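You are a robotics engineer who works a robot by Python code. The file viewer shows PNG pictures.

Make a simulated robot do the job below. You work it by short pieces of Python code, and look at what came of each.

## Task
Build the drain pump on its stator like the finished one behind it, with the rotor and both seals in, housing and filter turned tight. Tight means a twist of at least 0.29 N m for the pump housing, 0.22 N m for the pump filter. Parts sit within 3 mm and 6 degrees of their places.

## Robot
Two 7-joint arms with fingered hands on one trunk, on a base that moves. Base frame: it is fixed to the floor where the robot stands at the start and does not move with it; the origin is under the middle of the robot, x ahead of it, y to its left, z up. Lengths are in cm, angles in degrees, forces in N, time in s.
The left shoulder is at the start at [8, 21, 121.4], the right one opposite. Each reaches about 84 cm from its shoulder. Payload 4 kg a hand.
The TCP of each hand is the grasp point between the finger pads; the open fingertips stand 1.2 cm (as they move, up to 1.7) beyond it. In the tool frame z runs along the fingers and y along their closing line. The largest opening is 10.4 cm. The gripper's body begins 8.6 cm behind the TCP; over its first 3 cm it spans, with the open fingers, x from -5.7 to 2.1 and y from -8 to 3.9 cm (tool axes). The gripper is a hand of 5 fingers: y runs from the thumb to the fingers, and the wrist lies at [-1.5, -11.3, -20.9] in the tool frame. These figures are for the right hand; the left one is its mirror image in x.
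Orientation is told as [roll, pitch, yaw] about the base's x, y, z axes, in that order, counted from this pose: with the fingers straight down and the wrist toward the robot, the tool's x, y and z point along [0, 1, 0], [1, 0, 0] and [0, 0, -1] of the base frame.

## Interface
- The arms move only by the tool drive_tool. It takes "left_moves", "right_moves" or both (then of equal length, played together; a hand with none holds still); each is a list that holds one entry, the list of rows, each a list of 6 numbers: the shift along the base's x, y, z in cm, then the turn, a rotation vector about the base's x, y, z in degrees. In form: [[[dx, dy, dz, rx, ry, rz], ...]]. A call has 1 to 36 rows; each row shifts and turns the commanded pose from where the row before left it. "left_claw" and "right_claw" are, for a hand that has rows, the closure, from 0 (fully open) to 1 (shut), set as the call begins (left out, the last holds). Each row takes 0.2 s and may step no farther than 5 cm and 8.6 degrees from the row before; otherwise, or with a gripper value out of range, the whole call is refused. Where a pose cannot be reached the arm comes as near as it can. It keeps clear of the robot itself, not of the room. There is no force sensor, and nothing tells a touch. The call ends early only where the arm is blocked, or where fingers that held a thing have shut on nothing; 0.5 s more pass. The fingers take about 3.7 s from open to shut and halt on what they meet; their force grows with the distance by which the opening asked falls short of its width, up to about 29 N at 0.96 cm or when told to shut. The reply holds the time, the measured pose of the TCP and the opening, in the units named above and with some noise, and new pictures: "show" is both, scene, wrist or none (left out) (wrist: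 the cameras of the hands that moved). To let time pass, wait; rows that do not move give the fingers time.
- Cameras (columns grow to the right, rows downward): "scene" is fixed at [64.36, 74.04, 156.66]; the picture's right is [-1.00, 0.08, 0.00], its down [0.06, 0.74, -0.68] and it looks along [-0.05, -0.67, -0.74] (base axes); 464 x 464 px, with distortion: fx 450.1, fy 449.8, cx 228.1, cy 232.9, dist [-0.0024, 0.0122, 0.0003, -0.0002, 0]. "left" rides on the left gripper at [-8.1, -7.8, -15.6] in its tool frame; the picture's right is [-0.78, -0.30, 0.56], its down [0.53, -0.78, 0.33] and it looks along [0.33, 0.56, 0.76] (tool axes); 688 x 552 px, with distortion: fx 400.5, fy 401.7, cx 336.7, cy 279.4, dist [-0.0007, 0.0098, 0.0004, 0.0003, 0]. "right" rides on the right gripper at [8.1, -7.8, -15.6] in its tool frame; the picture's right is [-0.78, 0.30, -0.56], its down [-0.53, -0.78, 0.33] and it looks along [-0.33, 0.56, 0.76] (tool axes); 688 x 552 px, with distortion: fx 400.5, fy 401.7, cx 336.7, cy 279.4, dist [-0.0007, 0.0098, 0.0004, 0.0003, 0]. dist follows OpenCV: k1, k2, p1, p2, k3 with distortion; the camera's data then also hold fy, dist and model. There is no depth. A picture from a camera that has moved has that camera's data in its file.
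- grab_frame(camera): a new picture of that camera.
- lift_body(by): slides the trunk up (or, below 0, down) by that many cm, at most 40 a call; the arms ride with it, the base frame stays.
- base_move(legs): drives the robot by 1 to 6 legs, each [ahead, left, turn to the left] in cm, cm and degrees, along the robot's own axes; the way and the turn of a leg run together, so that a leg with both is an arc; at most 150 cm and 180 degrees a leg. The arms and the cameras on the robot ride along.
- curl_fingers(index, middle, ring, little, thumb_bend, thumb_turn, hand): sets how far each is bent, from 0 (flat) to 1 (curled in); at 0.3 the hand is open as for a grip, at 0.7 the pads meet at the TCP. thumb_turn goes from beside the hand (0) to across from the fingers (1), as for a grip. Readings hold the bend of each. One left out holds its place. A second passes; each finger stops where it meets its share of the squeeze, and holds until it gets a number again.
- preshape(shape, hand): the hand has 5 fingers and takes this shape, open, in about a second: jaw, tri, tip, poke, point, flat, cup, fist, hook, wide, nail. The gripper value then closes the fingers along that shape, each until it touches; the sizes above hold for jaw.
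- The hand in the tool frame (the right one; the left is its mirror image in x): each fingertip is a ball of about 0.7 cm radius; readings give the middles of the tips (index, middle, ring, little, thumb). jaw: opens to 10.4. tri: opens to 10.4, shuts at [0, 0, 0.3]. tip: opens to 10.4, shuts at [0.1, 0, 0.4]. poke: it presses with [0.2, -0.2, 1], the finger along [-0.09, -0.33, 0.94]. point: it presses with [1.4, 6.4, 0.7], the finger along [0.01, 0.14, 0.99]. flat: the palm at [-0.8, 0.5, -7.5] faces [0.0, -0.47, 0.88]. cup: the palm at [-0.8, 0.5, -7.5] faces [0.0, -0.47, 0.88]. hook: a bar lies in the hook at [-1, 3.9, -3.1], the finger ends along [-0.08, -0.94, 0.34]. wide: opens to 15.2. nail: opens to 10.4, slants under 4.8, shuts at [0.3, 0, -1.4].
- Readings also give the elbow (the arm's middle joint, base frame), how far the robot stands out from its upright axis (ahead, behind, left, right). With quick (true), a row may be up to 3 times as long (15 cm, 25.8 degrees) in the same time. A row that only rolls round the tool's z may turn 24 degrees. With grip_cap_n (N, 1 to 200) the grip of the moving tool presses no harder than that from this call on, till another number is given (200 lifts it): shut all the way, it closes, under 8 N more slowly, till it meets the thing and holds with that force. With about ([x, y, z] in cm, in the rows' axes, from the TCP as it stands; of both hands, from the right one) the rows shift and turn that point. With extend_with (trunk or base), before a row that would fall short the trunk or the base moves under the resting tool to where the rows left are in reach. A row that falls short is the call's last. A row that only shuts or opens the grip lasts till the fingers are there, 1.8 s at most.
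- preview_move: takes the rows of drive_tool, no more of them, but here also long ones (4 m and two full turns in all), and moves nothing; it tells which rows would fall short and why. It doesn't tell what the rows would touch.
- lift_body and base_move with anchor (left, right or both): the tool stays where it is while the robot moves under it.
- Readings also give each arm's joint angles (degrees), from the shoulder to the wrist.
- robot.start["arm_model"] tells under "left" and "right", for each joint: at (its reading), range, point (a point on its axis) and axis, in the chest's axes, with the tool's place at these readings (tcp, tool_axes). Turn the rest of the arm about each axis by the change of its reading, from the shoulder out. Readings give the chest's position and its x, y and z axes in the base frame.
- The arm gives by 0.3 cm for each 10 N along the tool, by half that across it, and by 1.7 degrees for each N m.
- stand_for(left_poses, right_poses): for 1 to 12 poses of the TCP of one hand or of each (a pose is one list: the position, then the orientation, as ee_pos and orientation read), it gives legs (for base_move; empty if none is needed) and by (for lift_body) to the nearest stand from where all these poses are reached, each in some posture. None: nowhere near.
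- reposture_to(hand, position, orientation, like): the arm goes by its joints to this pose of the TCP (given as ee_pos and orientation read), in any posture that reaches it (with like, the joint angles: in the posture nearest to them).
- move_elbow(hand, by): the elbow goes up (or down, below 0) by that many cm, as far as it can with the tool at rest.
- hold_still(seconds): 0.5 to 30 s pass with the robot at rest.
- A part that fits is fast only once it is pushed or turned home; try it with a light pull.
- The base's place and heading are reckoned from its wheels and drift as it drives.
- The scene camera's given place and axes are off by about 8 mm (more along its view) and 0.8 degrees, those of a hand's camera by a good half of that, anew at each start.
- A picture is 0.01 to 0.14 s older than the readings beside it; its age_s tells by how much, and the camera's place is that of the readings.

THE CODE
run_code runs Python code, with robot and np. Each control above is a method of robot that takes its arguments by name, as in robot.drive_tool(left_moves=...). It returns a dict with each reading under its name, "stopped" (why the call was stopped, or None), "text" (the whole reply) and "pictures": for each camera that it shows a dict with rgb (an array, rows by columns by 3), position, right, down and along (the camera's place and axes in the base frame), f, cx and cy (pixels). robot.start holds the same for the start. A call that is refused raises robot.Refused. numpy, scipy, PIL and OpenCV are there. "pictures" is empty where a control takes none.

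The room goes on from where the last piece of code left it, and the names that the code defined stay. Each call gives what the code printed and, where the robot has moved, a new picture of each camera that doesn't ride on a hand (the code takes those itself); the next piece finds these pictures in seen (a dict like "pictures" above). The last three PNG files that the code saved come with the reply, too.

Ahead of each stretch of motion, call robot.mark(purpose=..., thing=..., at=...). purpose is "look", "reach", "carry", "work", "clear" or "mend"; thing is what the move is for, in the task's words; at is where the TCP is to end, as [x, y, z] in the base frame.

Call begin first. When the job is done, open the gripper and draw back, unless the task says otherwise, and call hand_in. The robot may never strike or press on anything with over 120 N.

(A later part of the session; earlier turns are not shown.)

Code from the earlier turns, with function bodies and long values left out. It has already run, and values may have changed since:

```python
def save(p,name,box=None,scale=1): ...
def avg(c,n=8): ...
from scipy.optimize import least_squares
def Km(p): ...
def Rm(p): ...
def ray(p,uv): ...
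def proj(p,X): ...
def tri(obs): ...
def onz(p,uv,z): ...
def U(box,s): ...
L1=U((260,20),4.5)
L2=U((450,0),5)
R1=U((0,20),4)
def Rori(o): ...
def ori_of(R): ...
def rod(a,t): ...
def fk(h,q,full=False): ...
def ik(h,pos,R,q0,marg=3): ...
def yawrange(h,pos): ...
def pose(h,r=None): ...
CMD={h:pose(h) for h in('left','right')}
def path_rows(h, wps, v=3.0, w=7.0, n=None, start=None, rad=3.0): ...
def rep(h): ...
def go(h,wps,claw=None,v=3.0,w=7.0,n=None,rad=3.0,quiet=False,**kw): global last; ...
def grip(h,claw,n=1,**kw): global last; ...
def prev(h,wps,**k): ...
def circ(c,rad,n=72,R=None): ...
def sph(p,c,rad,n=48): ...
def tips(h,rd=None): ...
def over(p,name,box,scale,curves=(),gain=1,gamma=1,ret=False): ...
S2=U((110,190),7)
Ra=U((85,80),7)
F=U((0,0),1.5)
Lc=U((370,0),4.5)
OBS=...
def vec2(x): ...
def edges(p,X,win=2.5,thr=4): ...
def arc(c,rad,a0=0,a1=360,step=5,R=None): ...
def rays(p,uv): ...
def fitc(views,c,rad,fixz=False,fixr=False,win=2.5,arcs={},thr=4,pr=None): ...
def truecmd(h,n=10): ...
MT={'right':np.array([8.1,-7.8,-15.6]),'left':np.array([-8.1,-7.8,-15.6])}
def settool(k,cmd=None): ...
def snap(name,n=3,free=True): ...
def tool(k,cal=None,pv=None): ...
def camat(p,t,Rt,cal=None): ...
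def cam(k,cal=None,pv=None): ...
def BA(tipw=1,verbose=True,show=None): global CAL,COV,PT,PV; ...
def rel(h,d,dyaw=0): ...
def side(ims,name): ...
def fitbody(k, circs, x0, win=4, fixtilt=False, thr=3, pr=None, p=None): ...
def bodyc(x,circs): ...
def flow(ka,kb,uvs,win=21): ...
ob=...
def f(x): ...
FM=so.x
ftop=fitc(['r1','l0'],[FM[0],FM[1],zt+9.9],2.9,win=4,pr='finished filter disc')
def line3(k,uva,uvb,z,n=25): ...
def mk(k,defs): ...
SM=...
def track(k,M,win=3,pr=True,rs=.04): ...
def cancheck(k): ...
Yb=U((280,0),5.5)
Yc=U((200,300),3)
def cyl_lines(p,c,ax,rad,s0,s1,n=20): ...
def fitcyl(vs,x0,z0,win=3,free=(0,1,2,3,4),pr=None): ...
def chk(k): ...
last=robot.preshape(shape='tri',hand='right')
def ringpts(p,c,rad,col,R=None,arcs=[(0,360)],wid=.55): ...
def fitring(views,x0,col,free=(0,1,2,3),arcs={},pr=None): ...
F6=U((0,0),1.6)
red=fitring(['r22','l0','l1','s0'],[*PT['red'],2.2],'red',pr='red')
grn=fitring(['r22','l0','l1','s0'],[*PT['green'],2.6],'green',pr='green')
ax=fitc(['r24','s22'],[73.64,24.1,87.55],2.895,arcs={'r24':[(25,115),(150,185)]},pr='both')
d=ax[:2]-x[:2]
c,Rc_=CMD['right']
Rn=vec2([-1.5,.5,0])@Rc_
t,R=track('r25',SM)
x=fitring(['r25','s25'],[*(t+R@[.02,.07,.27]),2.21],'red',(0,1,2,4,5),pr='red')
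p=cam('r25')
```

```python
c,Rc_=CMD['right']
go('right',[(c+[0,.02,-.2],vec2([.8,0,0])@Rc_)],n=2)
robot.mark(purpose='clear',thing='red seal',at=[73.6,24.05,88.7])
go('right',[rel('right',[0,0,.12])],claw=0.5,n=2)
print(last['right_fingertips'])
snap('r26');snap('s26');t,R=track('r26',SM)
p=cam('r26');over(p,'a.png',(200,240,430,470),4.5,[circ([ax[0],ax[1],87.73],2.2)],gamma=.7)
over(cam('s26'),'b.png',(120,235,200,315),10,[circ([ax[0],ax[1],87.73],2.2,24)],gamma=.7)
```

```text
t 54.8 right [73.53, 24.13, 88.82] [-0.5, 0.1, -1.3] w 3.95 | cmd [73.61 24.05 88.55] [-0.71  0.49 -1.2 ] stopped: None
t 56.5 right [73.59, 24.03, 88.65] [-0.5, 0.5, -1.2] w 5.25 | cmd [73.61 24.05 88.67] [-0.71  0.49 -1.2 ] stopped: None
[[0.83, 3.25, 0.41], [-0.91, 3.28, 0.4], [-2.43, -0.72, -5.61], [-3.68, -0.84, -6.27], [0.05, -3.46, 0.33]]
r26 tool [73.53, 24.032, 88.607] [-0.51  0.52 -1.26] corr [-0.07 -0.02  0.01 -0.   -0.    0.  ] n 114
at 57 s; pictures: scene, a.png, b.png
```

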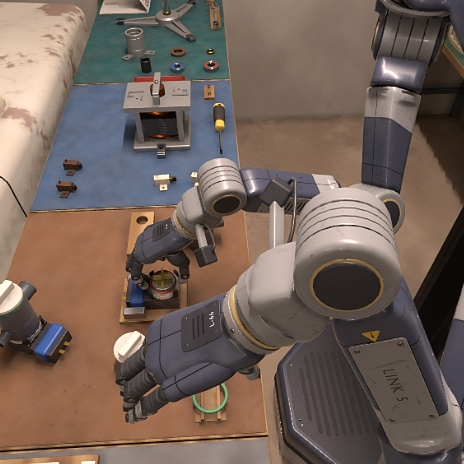

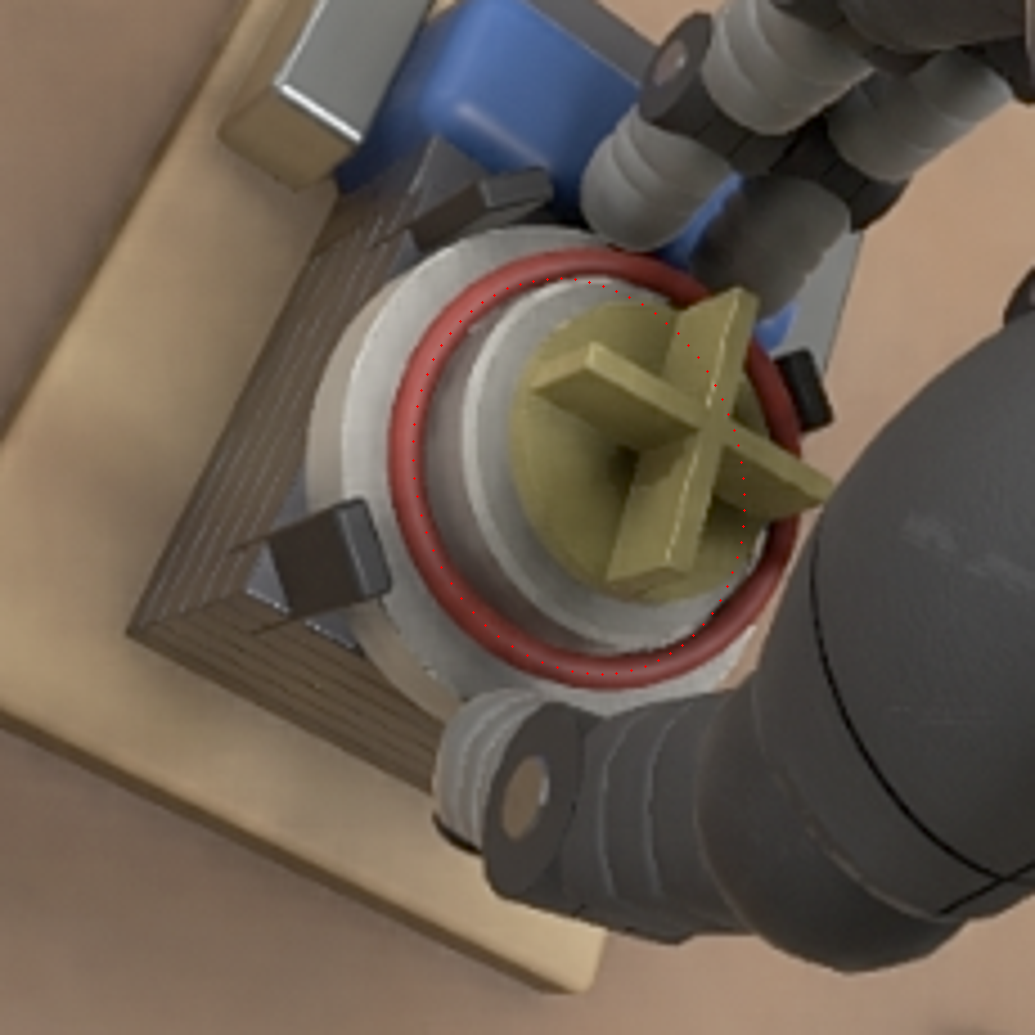

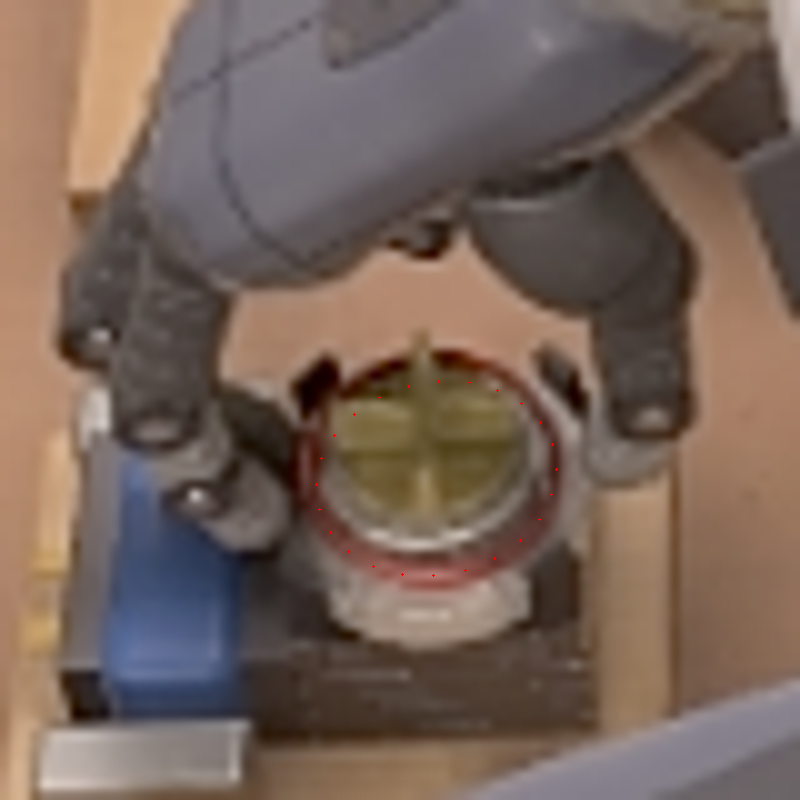

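```python
x=fitring(['r26','s26'],[73.65,24.2,88.1,2.21,-9,-4],'red',(0,1,2,3,4,5),pr='red')
Rr=vec2([x[4],x[5],0]);pts_=circ(x[:3],x[3],12,Rr);print(np.c_[np.arange(0,360,30),pts_,np.linalg.norm(pts_[:,:2]-ax[:2],axis=1)])
fitc(['r26'],[73.6,24.05,88.44],1.95,fixz=True,fixr=True,arcs={'r26':[(40,200)]},pr='collar')
fitc(['r26'],[73.6,24.05,87.52],2.895,fixz=True,fixr=True,arcs={'r26':[(40,115),(155,180)]},pr='flange')
p=cam('r26');over(p,'a.png',(250,270,400,420),7,[circ(x[:3],x[3],72,Rr)],gamma=.7)
```

```text
red ['r26', 's26'] [73.598, 24.122, 88.189, 2.227, -11.486, -8.851] 156 0.19 [array([0.34, 0.43]), array([0.23, 0.64])]
[[  0.    75.8   24.16  88.53   2.19]
 [ 30.    75.52  25.24  88.26   2.25]
 [ 60.    74.73  26.03  87.98   2.27]
 [ 90.    73.63  26.3   87.75   2.25]
 [120.    72.53  25.99  87.64   2.22]
 [150.    71.71  25.18  87.67   2.21]
 [180.    71.4   24.09  87.85   2.21]
 [210.    71.67  23.    88.11   2.2 ]
 [240.    72.47  22.21  88.4    2.16]
 [270.    73.56  21.94  88.63   2.11]
 [300.    74.67  22.25  88.74   2.09]
 [330.    75.49  23.06  88.7    2.12]]
collar ['r26'] [73.574, 24.131, 88.44, 1.95] n 32 med px 0.19
flange ['r26'] [73.613, 24.092, 87.52, 2.895] n 16 med px 0.12
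at 57 s; pictures: a.png
```

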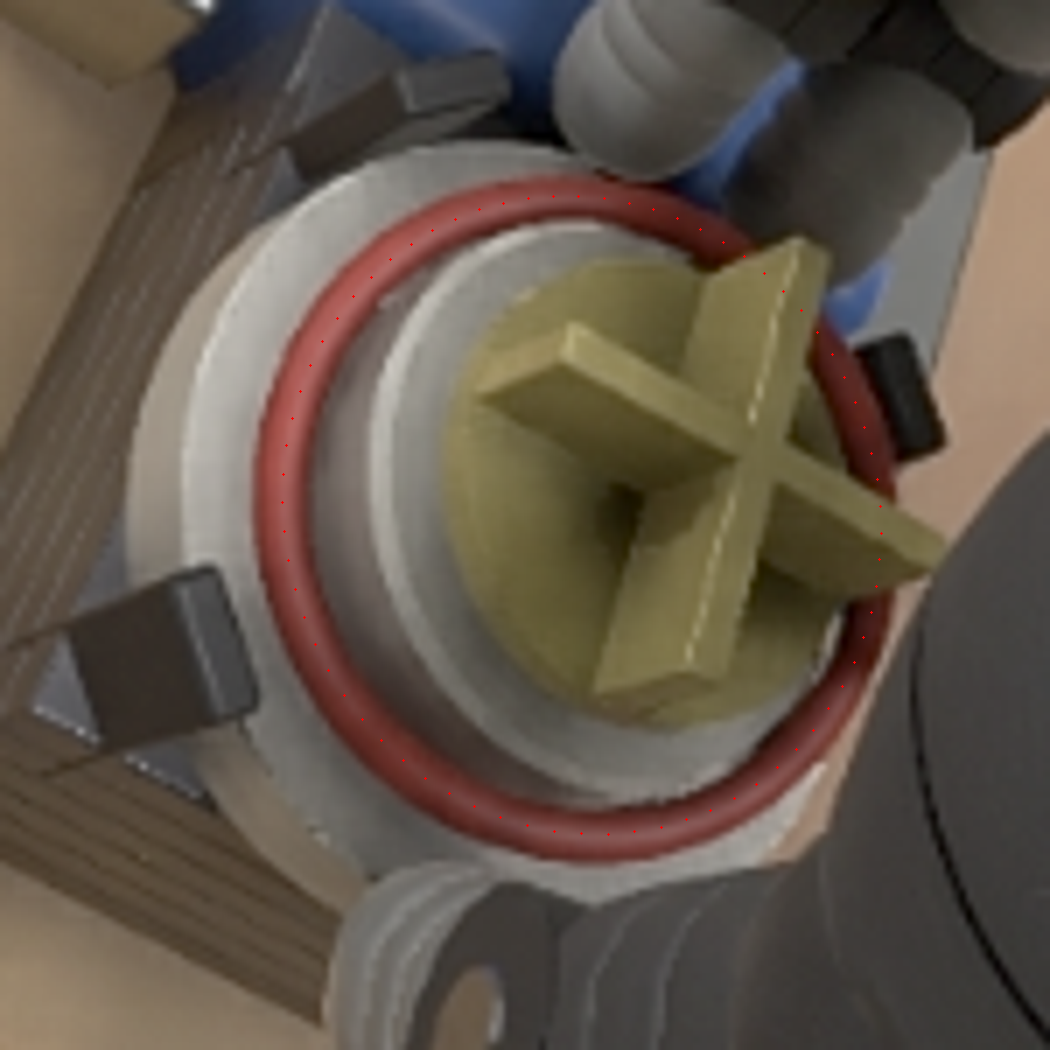

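```python
robot.mark(purpose='work',thing='red seal',at=[73.62,24.08,89.05])
go('right',[([73.68,24.08,90.4],[0,0,-1.2])],v=1)
go('right',[([73.68,24.08,90.3],[0,0,-22])],claw=0.695,w=6)
print(last['right_fingertips'])
snap('r27');snap('s27');t,R=track('r27',SM)
a=fitc(['r27'],[73.6,24.05,87.52],2.895,fixz=True,fixr=True,arcs={'r27':[(50,120),(150,170)]},pr='flange')
T=t+np.array(last['right_fingertips'])@R.T;print(T,np.linalg.norm(T[:,:2]-a[:2],axis=1))
p=cam('r27');over(p,'a.png',(200,240,430,470),4.5,[circ([a[0],a[1],89.05],1.6)],gamma=.7)
over(cam('s27'),'b.png',(120,235,200,315),10,[],gamma=.7)
```

```text
t 57.5 right [73.65, 24.16, 90.33] [-0.1, 0.1, -1.2] w 5.23 | cmd [73.68 24.08 90.4 ] [ 0.   0.  -1.2] stopped: None
t 59.0 right [73.6, 24.17, 90.36] [0.4, -0.2, -22.0] w 3.2 | cmd [73.68 24.08 90.3 ] [  0.   0. -22.] stopped: None
[[0.81, 2.27, 0.4], [-0.87, 2.31, 0.43], [-2.56, -0.66, -5.6], [-3.67, -0.84, -6.16], [0.01, -2.35, 0.29]]
r27 tool [73.593, 24.195, 90.55] [  0.31  -0.21 -22.02] corr [-0.08  0.07  0.24  0.   -0.01 -0.01] n 109
flange ['r27'] [73.595, 24.1, 87.52, 2.895] n 18 med px 0.15
[[76.   24.1  90.16]
 [75.41 22.52 90.12]
 [71.99 22.05 96.13]
 [71.4  21.08 96.69]
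 [71.42 25.09 90.25]] [2.41 2.4  2.6  3.73 2.39]
at 59 s; pictures: scene, a.png, b.png
```

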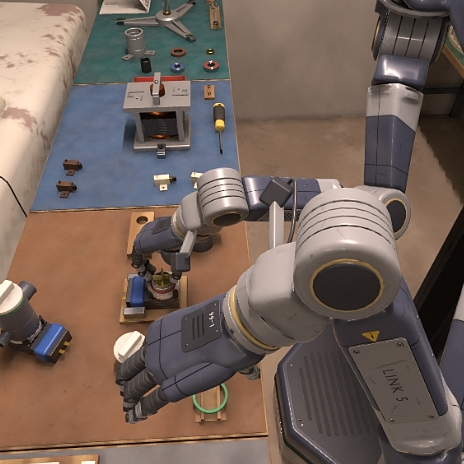

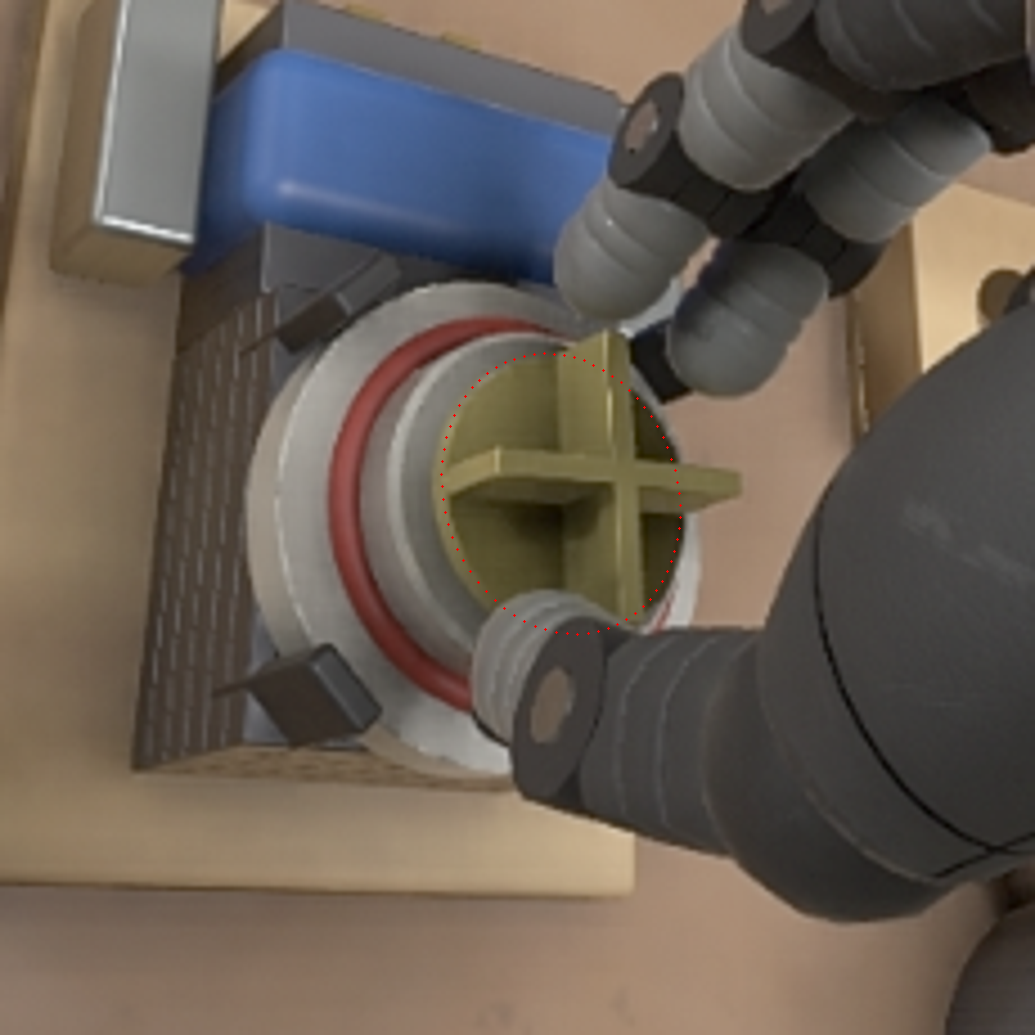

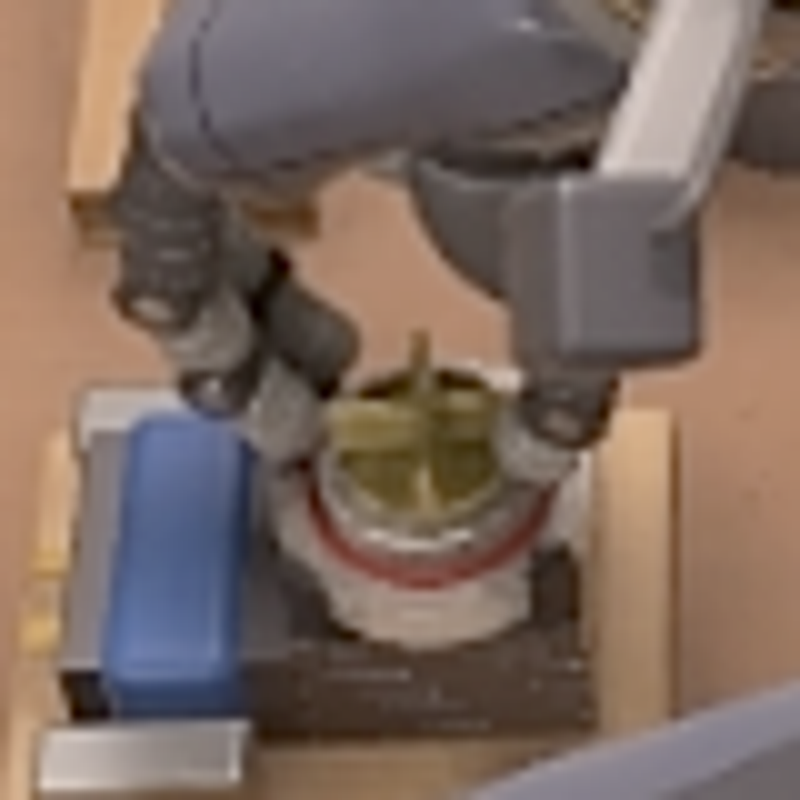

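```python
x=fitring(['r27','s27'],[73.6,24.1,87.73,2.22,0,0],'red',(0,1,2,4,5),arcs={'r27':[(40,180)],'s27':[(15,165)]},pr='red')
x=fitring(['r27','s27'],[73.6,24.1,87.73,2.22,0,0],'red',(0,1,2),arcs={'r27':[(40,180)],'s27':[(15,165)]},pr='red')
hv=['r0','r1','r2','l0','r15']
hh=fitc(hv+['s0'],PT['hous'],2.07,pr='hole');hl=fitc(hv,hh[:3],2.33,win=1.5,pr='lip');hs=fitc(hv,hh[:3]-[0,0,.45],2.86,win=2,pr='shoulder')
hc=fitcyl({'r0':(1,4),'l0':((.5,1.5),(4,7)),'s0':((3.8,7),(.5,3))},[*hh[:2],0,0,2.85],82.2,free=(0,1,4),pr='body')
def spouts(c,zb,hd):
    u=np.array([np.cos(np.radians(hd)),np.sin(np.radians(hd)),0]);Rs=np.c_[np.cross([0,0,1],u),[0,0,1],u];c=np.array([c[0],c[1],zb])
    return [circ(c+u*SP[0]+[0,0,SP[1]],SP[2],36,Rs),circ(c-u*SP[3]+[0,0,SP[4]],SP[5],24,Rs)]
print('big mouth',tri([(cam('l0'),L2(826,684)),(cam('r0'),R1(358,925))]))
print('small end',tri([(cam('r15'),F6(221,677)),(cam('s0'),S2(478,359)),(cam('r3'),F(127,683))]))
print('fin big',tri([(cam('r15'),Yb(864,523)),(cam('r1'),Ra(848,662)),(cam('l0'),L1(341,190))]))
print('fin small',tri([(cam('l1'),Lc(503,312)),(cam('r22'),F6(746,34))]))
ftop=fitc(['r1','l0'],ftop[:3],2.9,pr='finished filter disc')
ob+=[('r15',Yb(546,868),(-1,1,0)),('r15',Yb(676,748),(-1,1,1)),('r15',Yb(430,632),(1,1,1))]
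def f(x): return np.concatenate([proj(cam(k),x[:3]+vec2([0,0,x[3]])@(np.array(c)*[2.655,2.655,x[4]]))[0]-uv for k,uv,c in ob])
so=least_squares(f,FM);FM=so.x;print(FM,so.fun)
```

```text
red ['r27', 's27'] [73.63, 24.024, 87.684, 2.22, 1.166, -0.405] 70 0.12 [array([0.38, 0.41]), array([0.4 , 0.63])]
red ['r27', 's27'] [73.616, 24.034, 87.747, 2.22, 0.0, 0.0] 70 0.12 [array([0.37, 0.41]), array([0.4 , 0.62])]
hole ['r0', 'r1', 'r2', 'l0', 'r15', 's0'] [66.613, 9.812, 90.288, 2.077] n 339 med px 0.27
lip ['r0', 'r1', 'r2', 'l0', 'r15'] [66.674, 9.813, 89.951, 2.234] n 196 med px 0.26
shoulder ['r0', 'r1', 'r2', 'l0', 'r15'] [66.567, 9.824, 89.851, 2.863] n 276 med px 0.19
body [66.542, 9.782, 0.0, 0.0, 2.771] 107 0.22
big mouth (array([61.92,  8.62, 87.56]), array([0.08, 0.08]))
small end (array([71.18, 11.  , 84.13]), array([0.05, 0.04, 0.08]))
fin big (array([96.18, 26.15, 92.04]), array([0.  , 0.05, 0.05]))
fin small (array([100.26,  34.8 ,  88.47]), array([0.03, 0.03]))
finished filter disc ['r1', 'l0'] [98.178, 30.521, 95.324, 2.903] n 124 med px 0.11
[ 98.    30.49  82.05 156.45   3.47] [-0.39 -0.14  0.13  0.07 -0.12  0.65 -0.47 -0.04  0.61 -0.53 -0.18  0.15  0.3  -0.23  0.41 -0.5  -0.27  0.94  0.36 -0.27]
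at 59 s; pictures: none, as the robot has not moved
```

```python
wp=[([73.4,23.5,94],[0,0,-12]),([67.5,11.5,96],[0,0,92]),([66.58,9.82,92.3],[0,0,104.4])]
prev('right',wp+[([66.58,9.82,88.3],[0,0,104.4]),([66.58,9.82,98],[0,0,104.4]),([73.6,24.1,97],[0,0,104.4])],v=4.5,w=10)
robot.mark(purpose='reach',thing='pump housing',at=[66.58,9.82,88.4])
go('right',wp,claw=0.28,v=2.5,w=7.8)
print(last['right_fingertips'],last['right_joint angles'],last['right_elbow'])
snap('r28');snap('s28')
p=cam('r28');over(p,'a.png',(0,0,688,552),1.8,[np.array(list(PT.values())),circ(hh[:3],hh[3]),circ(hs[:3],hs[3])],gamma=.7)
```

```text
every row is in reach
right fingertips at the last pose, as now bent (base frame): [[72.2, 26.2, 96.6], [73.9, 26.6, 96.6], [76.2, 24.1, 102.5], [77.3, 24.2, 103.2], [74.1, 21.8, 96.7]]
t 63.1 right [66.41, 9.78, 92.35] [0.1, -0.1, 104.4] w 7.53 | cmd [66.58  9.82 92.3 ] [  0.    0.  104.4] stopped: None
[[0.91, 4.41, 0.29], [-0.89, 4.45, 0.44], [-2.56, -0.66, -5.6], [-3.67, -0.84, -6.16], [-0.05, -4.63, 0.28]] [19.3, 39.8, -25.3, 82.8, 59.8, -115.2, -75.3] [45.6, -5.64, 97.61]
at 63 s; pictures: scene, a.png
```

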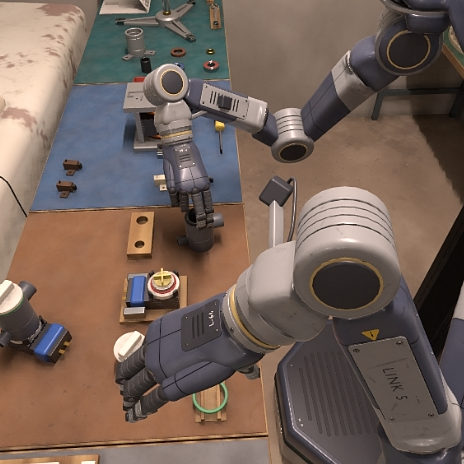

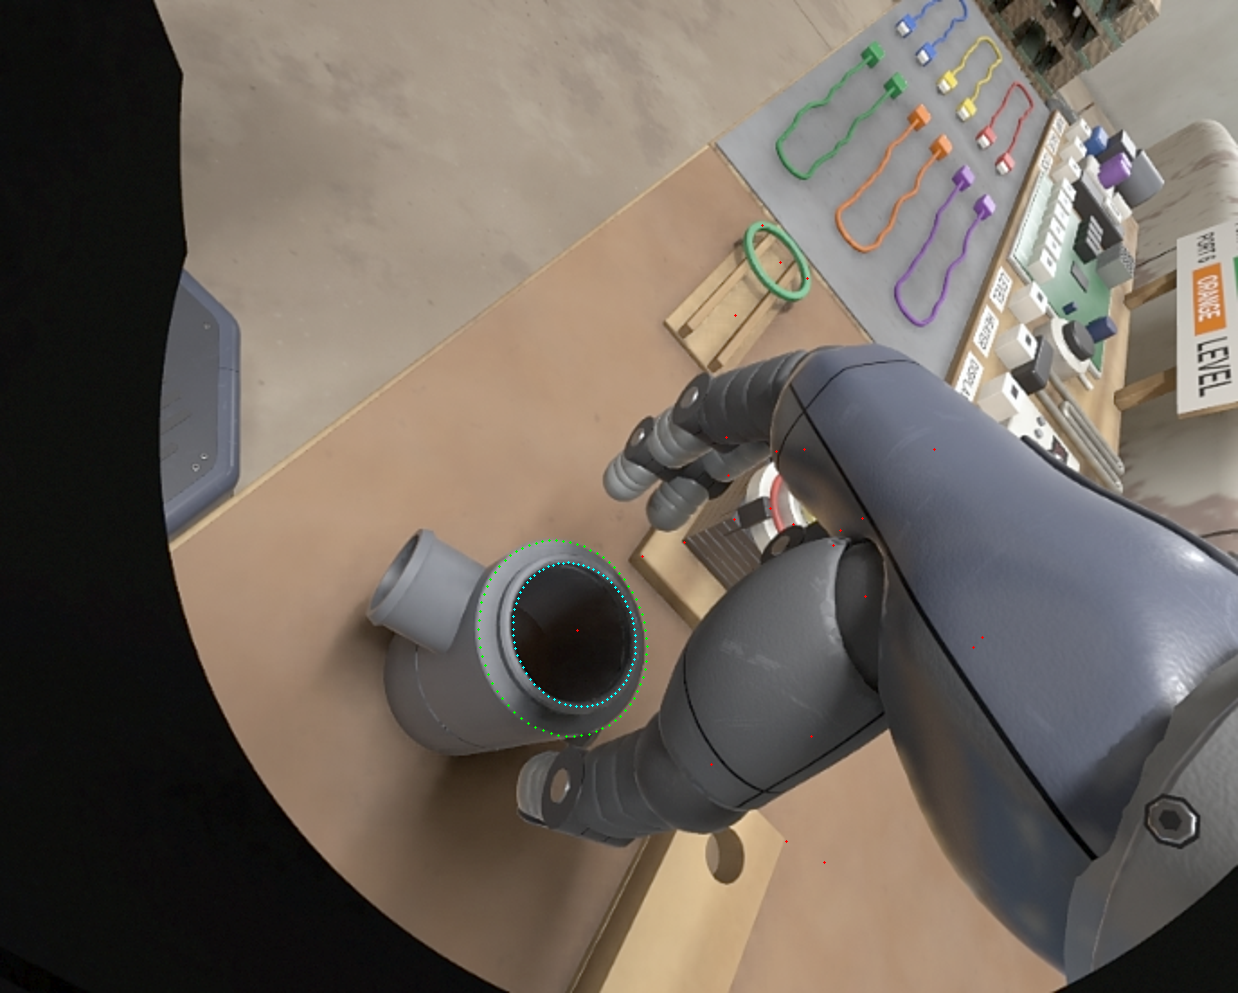

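```python
def chest(): return np.array(last['chest position']),np.array(last['chest axes']).T
def armgeo(h,q):
    c,A=chest();T,RT,ps,axs=fk(h,q,True);ps=c+ps@A.T;T=c+A@T;RT=A@RT;cp=T+RT@MT[h]
    a,b=ps[4],ps[5];u=(b-a)/np.linalg.norm(b-a);tt=np.clip((cp-a)@u,-8,np.linalg.norm(b-a))
    return ps[3],np.linalg.norm(cp-a-tt*u)
def nullwalk(h,q,sg,n=14,step=6):
    T0,R0_=fk(h,q);q=np.array(q,float);pv=None
    for i in range(n):
        T,RT,ps,axs=fk(h,q,True);J=np.r_[np.cross(axs,T-ps).T,20*axs.T];v=np.linalg.svd(J)[2][-1]
        if pv is None: v*=np.sign(fk(h,q+v,True)[2][3][2]-ps[3][2])*sg
        else: v*=np.sign(v@pv)
        pv=v;q,ok=ik(h,T0,R0_,q+v*step*1.5,marg=-10);print(q.round(0),*armgeo(h,q),ok)
q=last['right_joint angles'];print(armgeo('right',q),chest()[0]);nullwalk('right',q,1);print();nullwalk('right',q,-1,18)
```

```text
(array([45.56, -5.94, 97.12]), np.float64(2.742851509375884)) [ 21.33  21.87 121.34]
[  23.   41.  -32.   83.   64. -113.  -74.] [45.59 -7.5  97.62] 3.276183073661292 True
[  27.   43.  -38.   83.   68. -110.  -72.] [45.65 -9.08 98.28] 3.827052963964441 True
[  30.   45.  -44.   83.   72. -107.  -71.] [ 45.74 -10.69  99.09] 4.39417514889839 True
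[  34.   47.  -50.   83.   76. -104.  -70.] [ 45.87 -12.3  100.1 ] 4.974475425374317 True
[  36.   50.  -56.   83.   80. -100.  -70.] [ 46.04 -13.88 101.29] 5.562695262601494 True
[ 39.  53. -62.  83.  84. -96. -69.] [ 46.25 -15.41 102.7 ] 6.151424870100613 True
[ 41.  57. -67.  83.  89. -93. -69.] [ 46.5  -16.85 104.3 ] 6.731649302923166 True
[ 43.  61. -72.  83.  93. -89. -69.] [ 46.8  -18.15 106.09] 7.293681935854257 True
[ 44.  65. -78.  83.  98. -85. -69.] [ 47.13 -19.27 108.04] 7.828217664666034 True
[ 44.  69. -83.  83. 102. -81. -70.] [ 47.51 -20.19 110.13] 8.327233597360463 True
[ 45.  73. -87.  83. 107. -77. -71.] [ 47.91 -20.87 112.3 ] 8.784585738986891 True
[ 45.  77. -92.  83. 112. -73. -72.] [ 48.33 -21.31 114.53] 9.196290577088774 True
[ 45.  81. -97.  83. 118. -69. -74.] [ 48.76 -21.51 116.76] 9.56055635711323 True
[  44.   85. -101.   83.  123.  -66.  -76.] [ 49.19 -21.46 118.96] 9.877633604816127 True

[  15.   39.  -19.   83.   56. -118.  -77.] [45.55 -4.42 96.75] 2.2277105579507896 True
[  11.   38.  -13.   83.   52. -120.  -79.] [45.57 -2.93 96.49] 1.7316592459835647 True
[   7.   38.   -6.   83.   48. -122.  -81.] [45.6  -1.47 96.34] 1.2600593111142189 True
[   3.   37.   -0.   83.   44. -124.  -83.] [45.66 -0.03 96.29] 0.8351462127105517 True
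[  -1.   38.    5.   83.   40. -125.  -85.] [45.71  1.18 96.32] 0.5783412738025018 True
[  -1.   38.    5.   83.   41. -125.  -85.] [45.71  1.17 96.33] 0.5805358601135306 True
[  -1.   38.    5.   83.   41. -125.  -85.] [45.71  1.17 96.33] 0.5805289194196842 True
[  -1.   38.    5.   83.   41. -125.  -85.] [45.71  1.17 96.33] 0.5805289357899991 True
[  -1.   38.    5.   83.   41. -125.  -85.] [45.71  1.17 96.33] 0.5805289357523601 True
[  -1.   38.    5.   83.   41. -125.  -85.] [45.71  1.17 96.33] 0.5805289357524474 True
[  -1.   38.    5.   83.   41. -125.  -85.] [45.71  1.17 96.33] 0.5805289357524441 True
[  -1.   38.    5.   83.   41. -125.  -85.] [45.71  1.17 96.33] 0.5805289357524552 True
[  -1.   38.    5.   83.   41. -125.  -85.] [45.71  1.17 96.33] 0.5805289357524521 True
[  -1.   38.    5.   83.   41. -125.  -85.] [45.71  1.17 96.33] 0.5805289357524512 True
[  -1.   38.    5.   83.   41. -125.  -85.] [45.71  1.17 96.33] 0.5805289357524454 True
[  -1.   38.    5.   83.   41. -125.  -85.] [45.71  1.17 96.33] 0.5805289357524329 True
[  -1.   38.    5.   83.   41. -125.  -85.] [45.71  1.17 96.33] 0.580528935752445 True
[  -1.   38.    5.   83.   41. -125.  -85.] [45.71  1.17 96.33] 0.5805289357524402 True
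at 63 s; pictures: none, as the robot has not moved
```

```python
last=robot.move_elbow(hand='right',by=17);rep('right');print(last['right_joint angles'],last['right_elbow'])
tc=truecmd('right',10);print(tc[0])
CMD['right']=(tc[0],CMD['right'][1])
snap('r29');snap('s29')
p=cam('r29');over(p,'a.png',(170,230,470,480),4,[np.array(list(PT.values()))],gamma=.6)
over(p,'b.png',(330,60,480,220),5,[np.array(list(PT.values()))],gamma=.8)
over(p,'c.png',(0,0,688,552),1.6,[np.array(list(PT.values()))],gamma=.8)
```

```text
t 65.0 right [66.44, 9.82, 92.38] [0.2, -0.1, 104.2] w 7.53 | cmd [66.58  9.82 92.3 ] [  0.    0.  104.4] stopped: None
[44.8, 74.9, -89.3, 82.9, 109.6, -74.9, -71.1] [48.38, -20.99, 113.41]
[66.46  9.8  92.3 ]
at 65 s; pictures: scene, a.png, b.png, c.png
```

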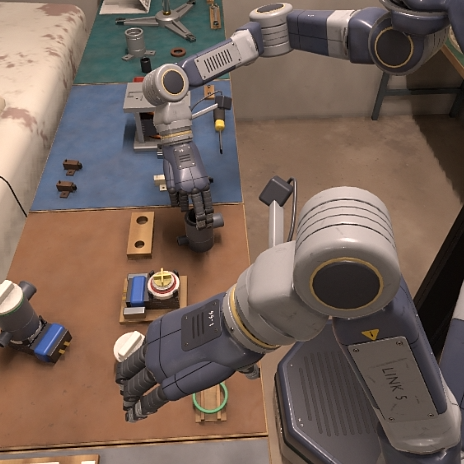

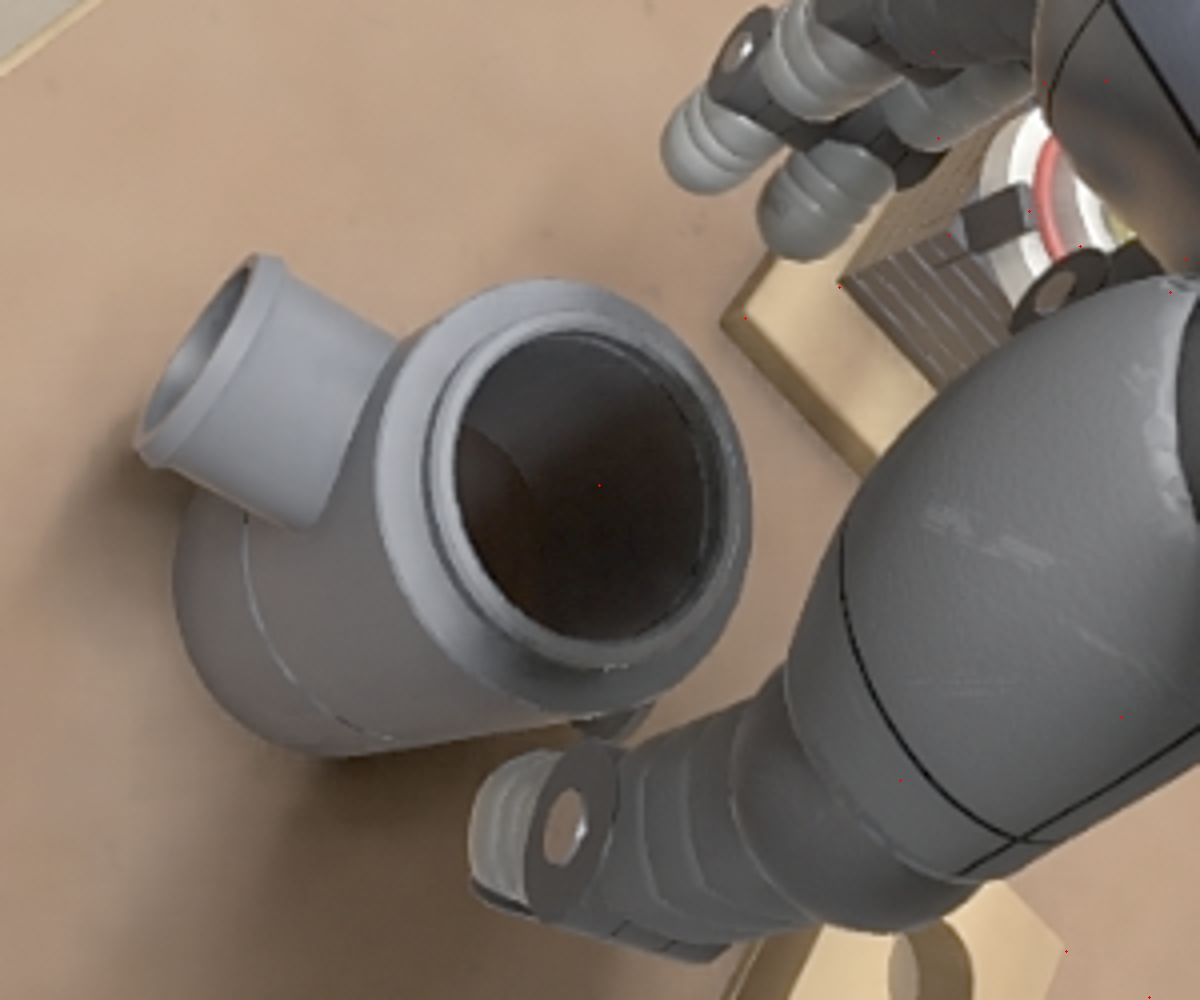

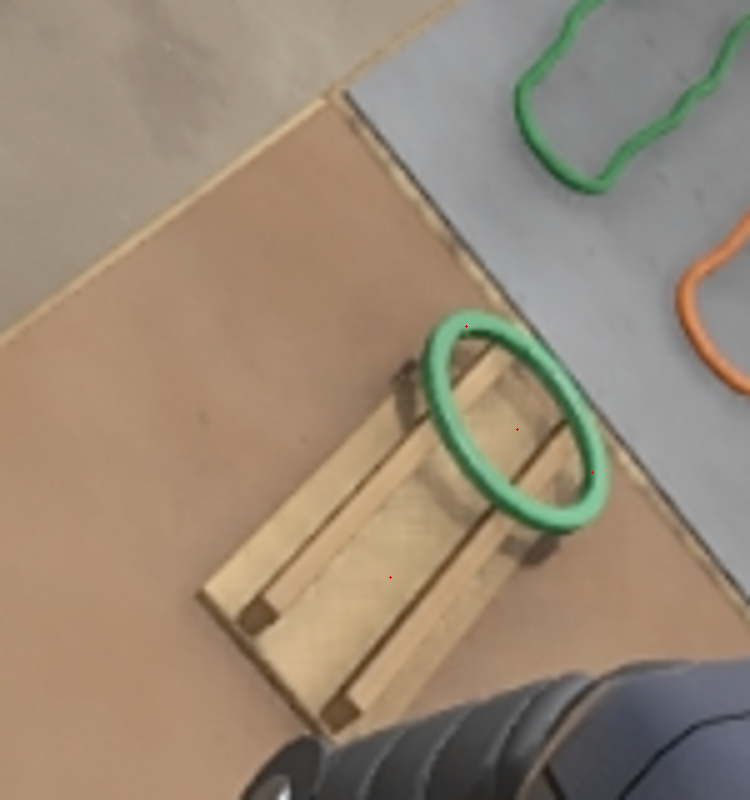

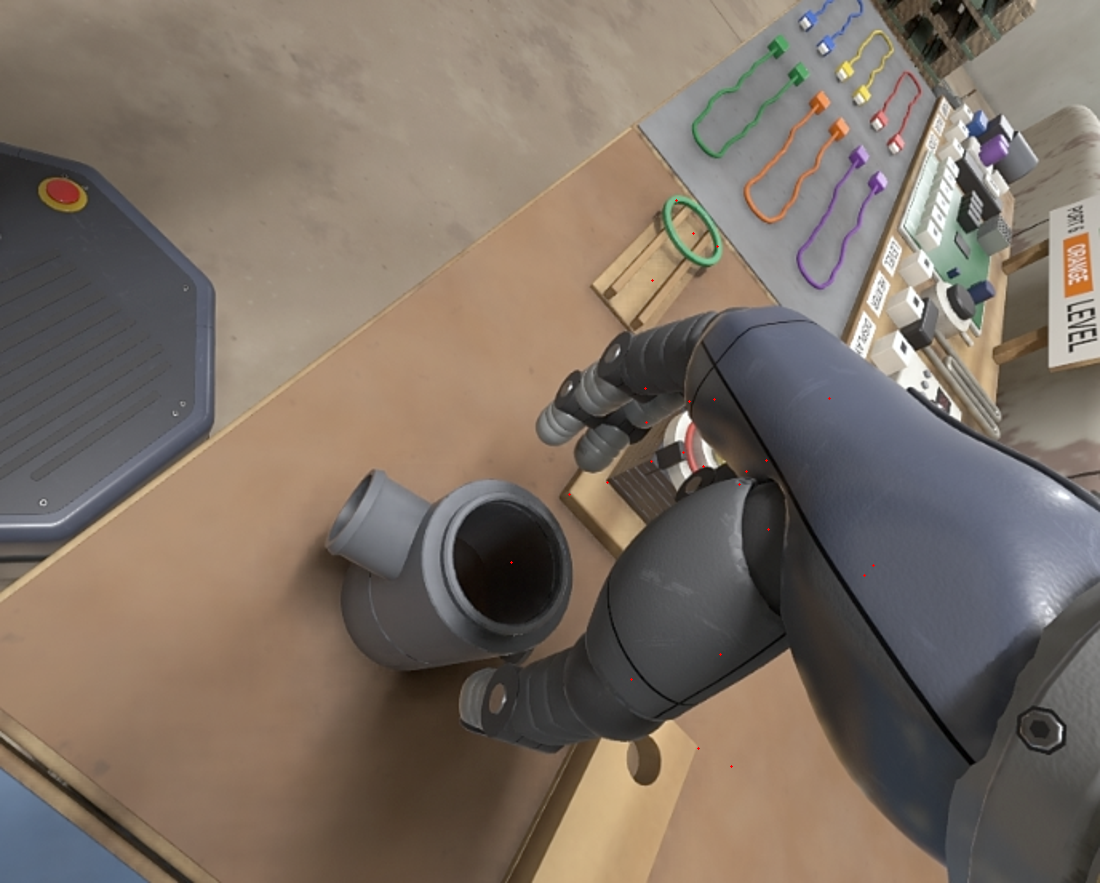

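```python
H=U((170,230),4)
OBS['sb_nr']['r29']=H(838,281);OBS['post_nr']['r29']=H(1027,207);OBS['b1']['r29']=H(738,310)
OBS['green']['r29']=tuple(proj(cam('r29'),fitring(['r29'],grn,'green',(0,1))[:3])[0])
OBS['w4']={'r29':H(1065,944),'r15':Yc(472,598)}
hs=fitc(['r29'],[66.57,9.82,89.85],2.84,fixz=True,pr='shoulder');OBS['hsh']={k:tuple(proj(cam(k),fitc([k],[66.57,9.82,89.85],2.84,fixz=True)[:3])[0]) for k in['r29','r0','r1','l0']}
BA(show=['bore','hous','hsh','green','filter'])
hs=fitc(['r29'],PT['hsh'],2.84,fixz=True,pr='shoulder');t,R=tool('r29');print(t)
hb=fitc(['r29'],[hs[0],hs[1],82.1],2.8,fixr=True,arcs={'r29':[(205,310)]},pr='bottom');hm=fitc(['r29'],[hs[0],hs[1],85.1],2.8,fixr=True,arcs={'r29':[(230,310)]},pr='seam')
d=hs[:2]+.04*R[:2,1]-t[:2];print(d)
go('right',[rel('right',[d[0],d[1],-1.5]),rel('right',[d[0],d[1],-4.0])],v=1.2,claw=.33)
grip('right',1.0,grip_cap_n=25)
snap('r30');snap('s30');t,R=tool('r30')
HO=[(0,hs[3],0,360),(-7.7,2.8,215,275)]
x=fitbody('r30',HO,[*hs[:3],0,0],pr='housing');print((x[:3]-t)@R)
over(cam('r30'),'a.png',(170,230,470,480),4,bodyc(x,HO),gamma=.6)
over(cam('s30'),'b.png',(160,180,240,260),10,[],gamma=.7)
```

```text
shoulder ['r29'] [66.485, 9.862, 89.85, 2.878] n 69 med px 0.19
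l0 rms 0.33 [-0.04  0.03  0.01  0.02  0.   -0.03] []
l1 rms 0.27 [ 0.02 -0.02 -0.   -0.01  0.    0.02] []
r0 rms 0.24 [ 0.04 -0.03 -0.01  0.02  0.    0.01] []
r1 rms 0.31 [-0.02 -0.1  -0.01  0.01  0.01 -0.01] [('hsh', array([ 0.1, -1.3]))]
r15 rms 9.01 [-0.05  0.11 -0.15 -0.01 -0.05 -0.29] [('w4', array([-51.,  -0.]))]
r2 rms 0.29 [ 0.03 -0.   -0.02 -0.01 -0.    0.02] []
r22 rms 0.17 [ 0.05  0.08  0.01  0.01 -0.   -0.03] []
r29 rms 4.16 [ 0.03 -0.33  0.4  -0.07  0.02  0.04] [('post_nr', array([-1.5, -0.6])), ('w4', array([14.2,  0.3]))]
r3 rms 0.23 [ 0.03  0.11  0.   -0.01 -0.03  0.05] []
r7 rms 0.20 [ 0.04 -0.04 -0.05  0.    0.01  0.01] []
r8 rms 0.17 [ 0.   -0.01  0.04  0.01  0.   -0.  ] []
r9 rms 0.26 [ 0.02 -0.12 -0.06 -0.02 -0.01  0.01] []
s0 rms 0.29  [('w1', array([-0.9,  0.2]))]
{'scene': array([-0.68,  0.14,  1.1 , -0.76, -0.3 ,  0.  ]), 'left': array([-0.1 ,  0.36,  0.47, -0.05, -0.01,  0.27]), 'right': array([-0.27,  0.37, -0.49, -0.26,  0.01,  0.1 ]), 'base': array([ 0.01, -0.15, -0.01])}
sd [0.09 0.09 0.11 0.15 0.12 0.1  0.05 0.05 0.09 0.1  0.09 0.1 ]
bore [73.6  24.16 86.66]
hous [66.55  9.85 90.32]
hsh [66.65  9.83 89.71]
green [66.02 44.12 83.7 ]
filter [78.91 36.09 87.92]
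shoulder ['r29'] [66.686, 9.805, 89.714, 2.968] n 68 med px 0.16
[66.53  9.51 92.72]
bottom ['r29'] [66.709, 9.755, 82.091, 2.8] n 1 med px 0.00
Traceback (most recent call last):
  File "code54", line 9, in <module>
    hb=fitc(['r29'],[hs[0],hs[1],82.1],2.8,fixr=True,arcs={'r29':[(205,310)]},pr='bottom');hm=fitc(['r29'],[hs[0],hs[1],85.1],2.8,fixr=True,arcs={'r29':[(230,310)]},pr='seam')
                                                                                              ~~~~^^^^^^^^^^^^^^^^^^^^^^^^^^^^^^^^^^^^^^^^^^^^^^^^^^^^^^^^^^^^^^^^^^^^^^^^^^^^^
  File "code12", line 34, in fitc
    so=least_squares(f,x[free],loss='cauchy',f_scale=.4);x[free]=so.x
  File "code12", line 33, in f
    return np.concatenate(o)
           ~~~~~~~~~~~~~~^^^
ValueError: need at least one array to concatenate
at 65 s; pictures: none, as the robot has not moved
```

```python
del OBS['w4'];OBS['w2']['r29']=H(1065,944);del OBS['hsh']['r1']
BA(show=['bore','hous','hsh','green','filter'])
hs=fitc(['r29'],PT['hsh'],2.87,fixz=True,pr='shoulder');t,R=tool('r29');print(t)
d=hs[:2]+.04*R[:2,1]-t[:2];print(d)
over(cam('r29'),'a.png',(190,270,380,440),6,[circ(hs[:3],hs[3]),circ([*hs[:2],82.1],2.85),circ([*hs[:2],85.1],2.85),circ([*hs[:2],90.3],2.33)],gamma=.6)
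```

```text
l0 rms 0.33 [-0.04  0.02  0.01  0.01 -0.01 -0.03] []
l1 rms 0.25 [ 0.02 -0.01 -0.02 -0.01  0.01  0.02] []
r0 rms 0.27 [ 0.04 -0.02  0.01 -0.   -0.01  0.02] []
r1 rms 0.26 [-0.05 -0.09  0.05  0.01  0.02  0.  ] []
r15 rms 0.21 [-0.08  0.08 -0.08 -0.    0.04 -0.16] []
r2 rms 0.25 [ 0.01 -0.    0.01 -0.01 -0.    0.01] []
r22 rms 0.15 [ 0.02  0.09  0.03  0.   -0.01 -0.01] []
r29 rms 0.35 [ 0.07 -0.01 -0.02 -0.   -0.01 -0.  ] [('b1', array([1. , 0.4]))]
r3 rms 0.22 [ 0.01  0.11  0.03 -0.   -0.02  0.05] []
r7 rms 0.19 [ 0.01 -0.03 -0.03  0.    0.01  0.02] []
r8 rms 0.18 [-0.02 -0.01  0.04  0.01  0.   -0.  ] []
r9 rms 0.23 [-0.   -0.11 -0.05 -0.02 -0.01  0.01] []
s0 rms 0.28  [('w1', array([-1. ,  0.2]))]
{'scene': array([-0.71,  0.13,  1.09, -0.75, -0.27,  0.  ]), 'left': array([-0.11,  0.37,  0.48, -0.02,  0.03,  0.26]), 'right': array([-0.26,  0.38, -0.46, -0.28,  0.01,  0.13]), 'base': array([-0.  , -0.13,  0.01])}
sd [0.08 0.09 0.11 0.14 0.12 0.1  0.05 0.05 0.07 0.09 0.08 0.09]
bore [73.57 24.14 86.67]
hous [66.51  9.84 90.35]
hsh [66.58  9.85 89.79]
green [66.05 44.09 83.56]
filter [78.88 36.07 87.93]
shoulder ['r29'] [66.582, 9.851, 89.786, 2.889] n 69 med px 0.19
[66.57  9.83 92.31]
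[0.   0.06]
at 65 s; pictures: a.png
```

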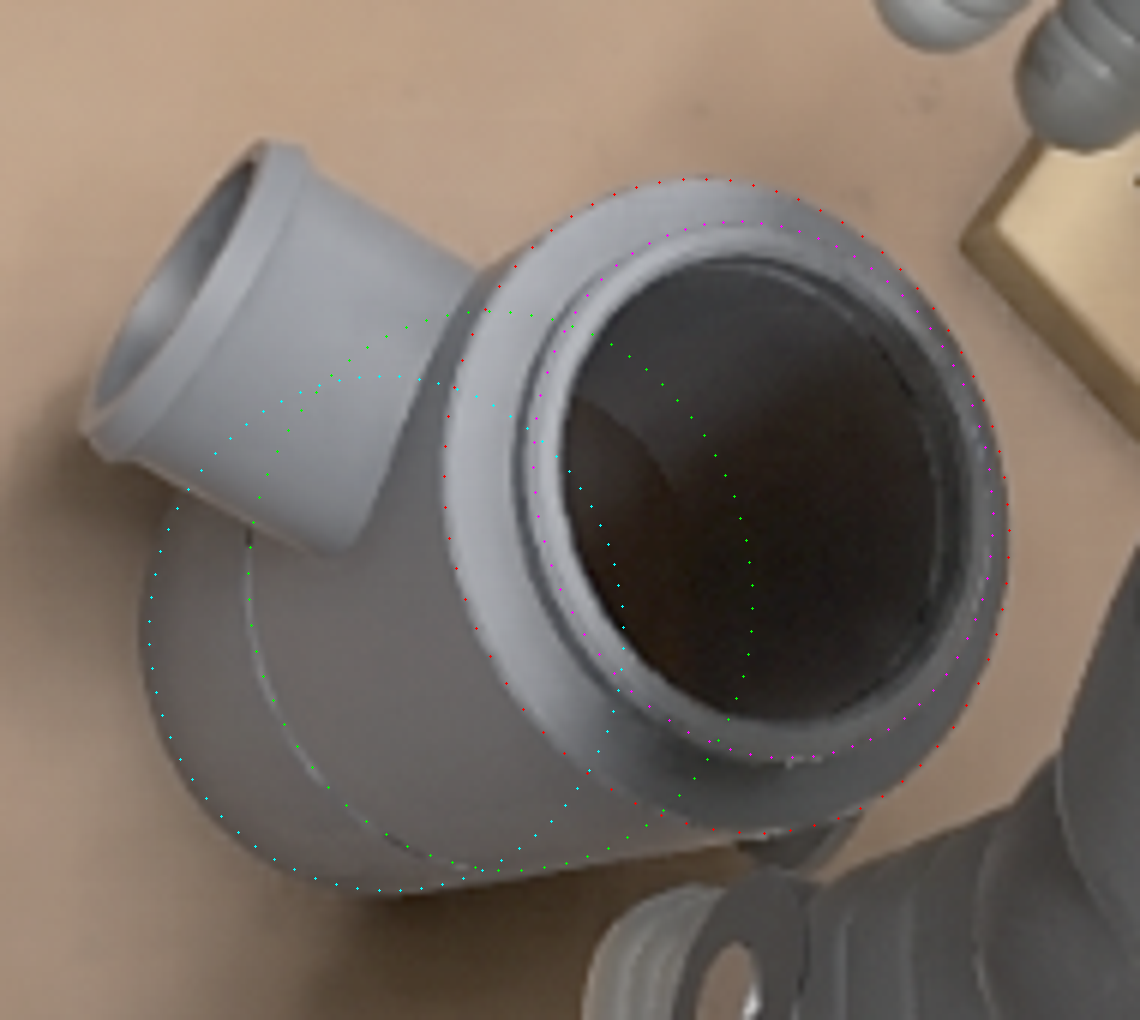

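```python
go('right',[rel('right',[d[0],d[1],-1.5]),rel('right',[d[0],d[1],-4.0])],v=1.2,claw=.33)
grip('right',1.0,grip_cap_n=25)
snap('r30');snap('s30');t,R=tool('r30')
def HOm(yaw): return [(0,2.885,0,360),(-7.75,2.87,yaw+108,yaw+170)]
x=fitbody('r29',HOm(104),[*hs[:3],0,0],pr='housing before')
x=fitbody('r30',HOm(104),[*hs[:3],0,0],pr='housing');print((x[:3]-t)@R)
over(cam('r30'),'a.png',(170,230,470,480),4,bodyc(x,HOm(104)),gamma=.6)
over(cam('s30'),'b.png',(160,180,240,260),10,[],gamma=.7)
```

```text
t 66.3 right [66.53, 9.89, 88.33] [0.2, -0.3, 104.2] w 7.04 | cmd [66.47  9.86 88.3 ] [  0.    0.  104.4] stopped: None
t 68.0 right [66.56, 9.86, 88.34] [0.1, -0.2, 104.2] w 4.56 | cmd [66.47  9.86 88.3 ] [  0.    0.  104.4] stopped: None
[[0.82, 3.05, 0.4], [-0.96, 3.03, 0.46], [-2.56, -0.68, -6.04], [-3.58, -0.78, -6.58], [-0.07, -3.4, 0.32]] [0.52, 0.52, 0.98, 0.99, 0.54, 1.0]
housing before r29 [66.558, 9.803, 89.872, -0.179, 0.492] n 136 med 0.18
housing r30 [66.463, 9.733, 89.975, -0.052, 0.313] n 87 med 0.12
[ 0.1  -0.11 -1.67]
at 68 s; pictures: scene, a.png, b.png
```

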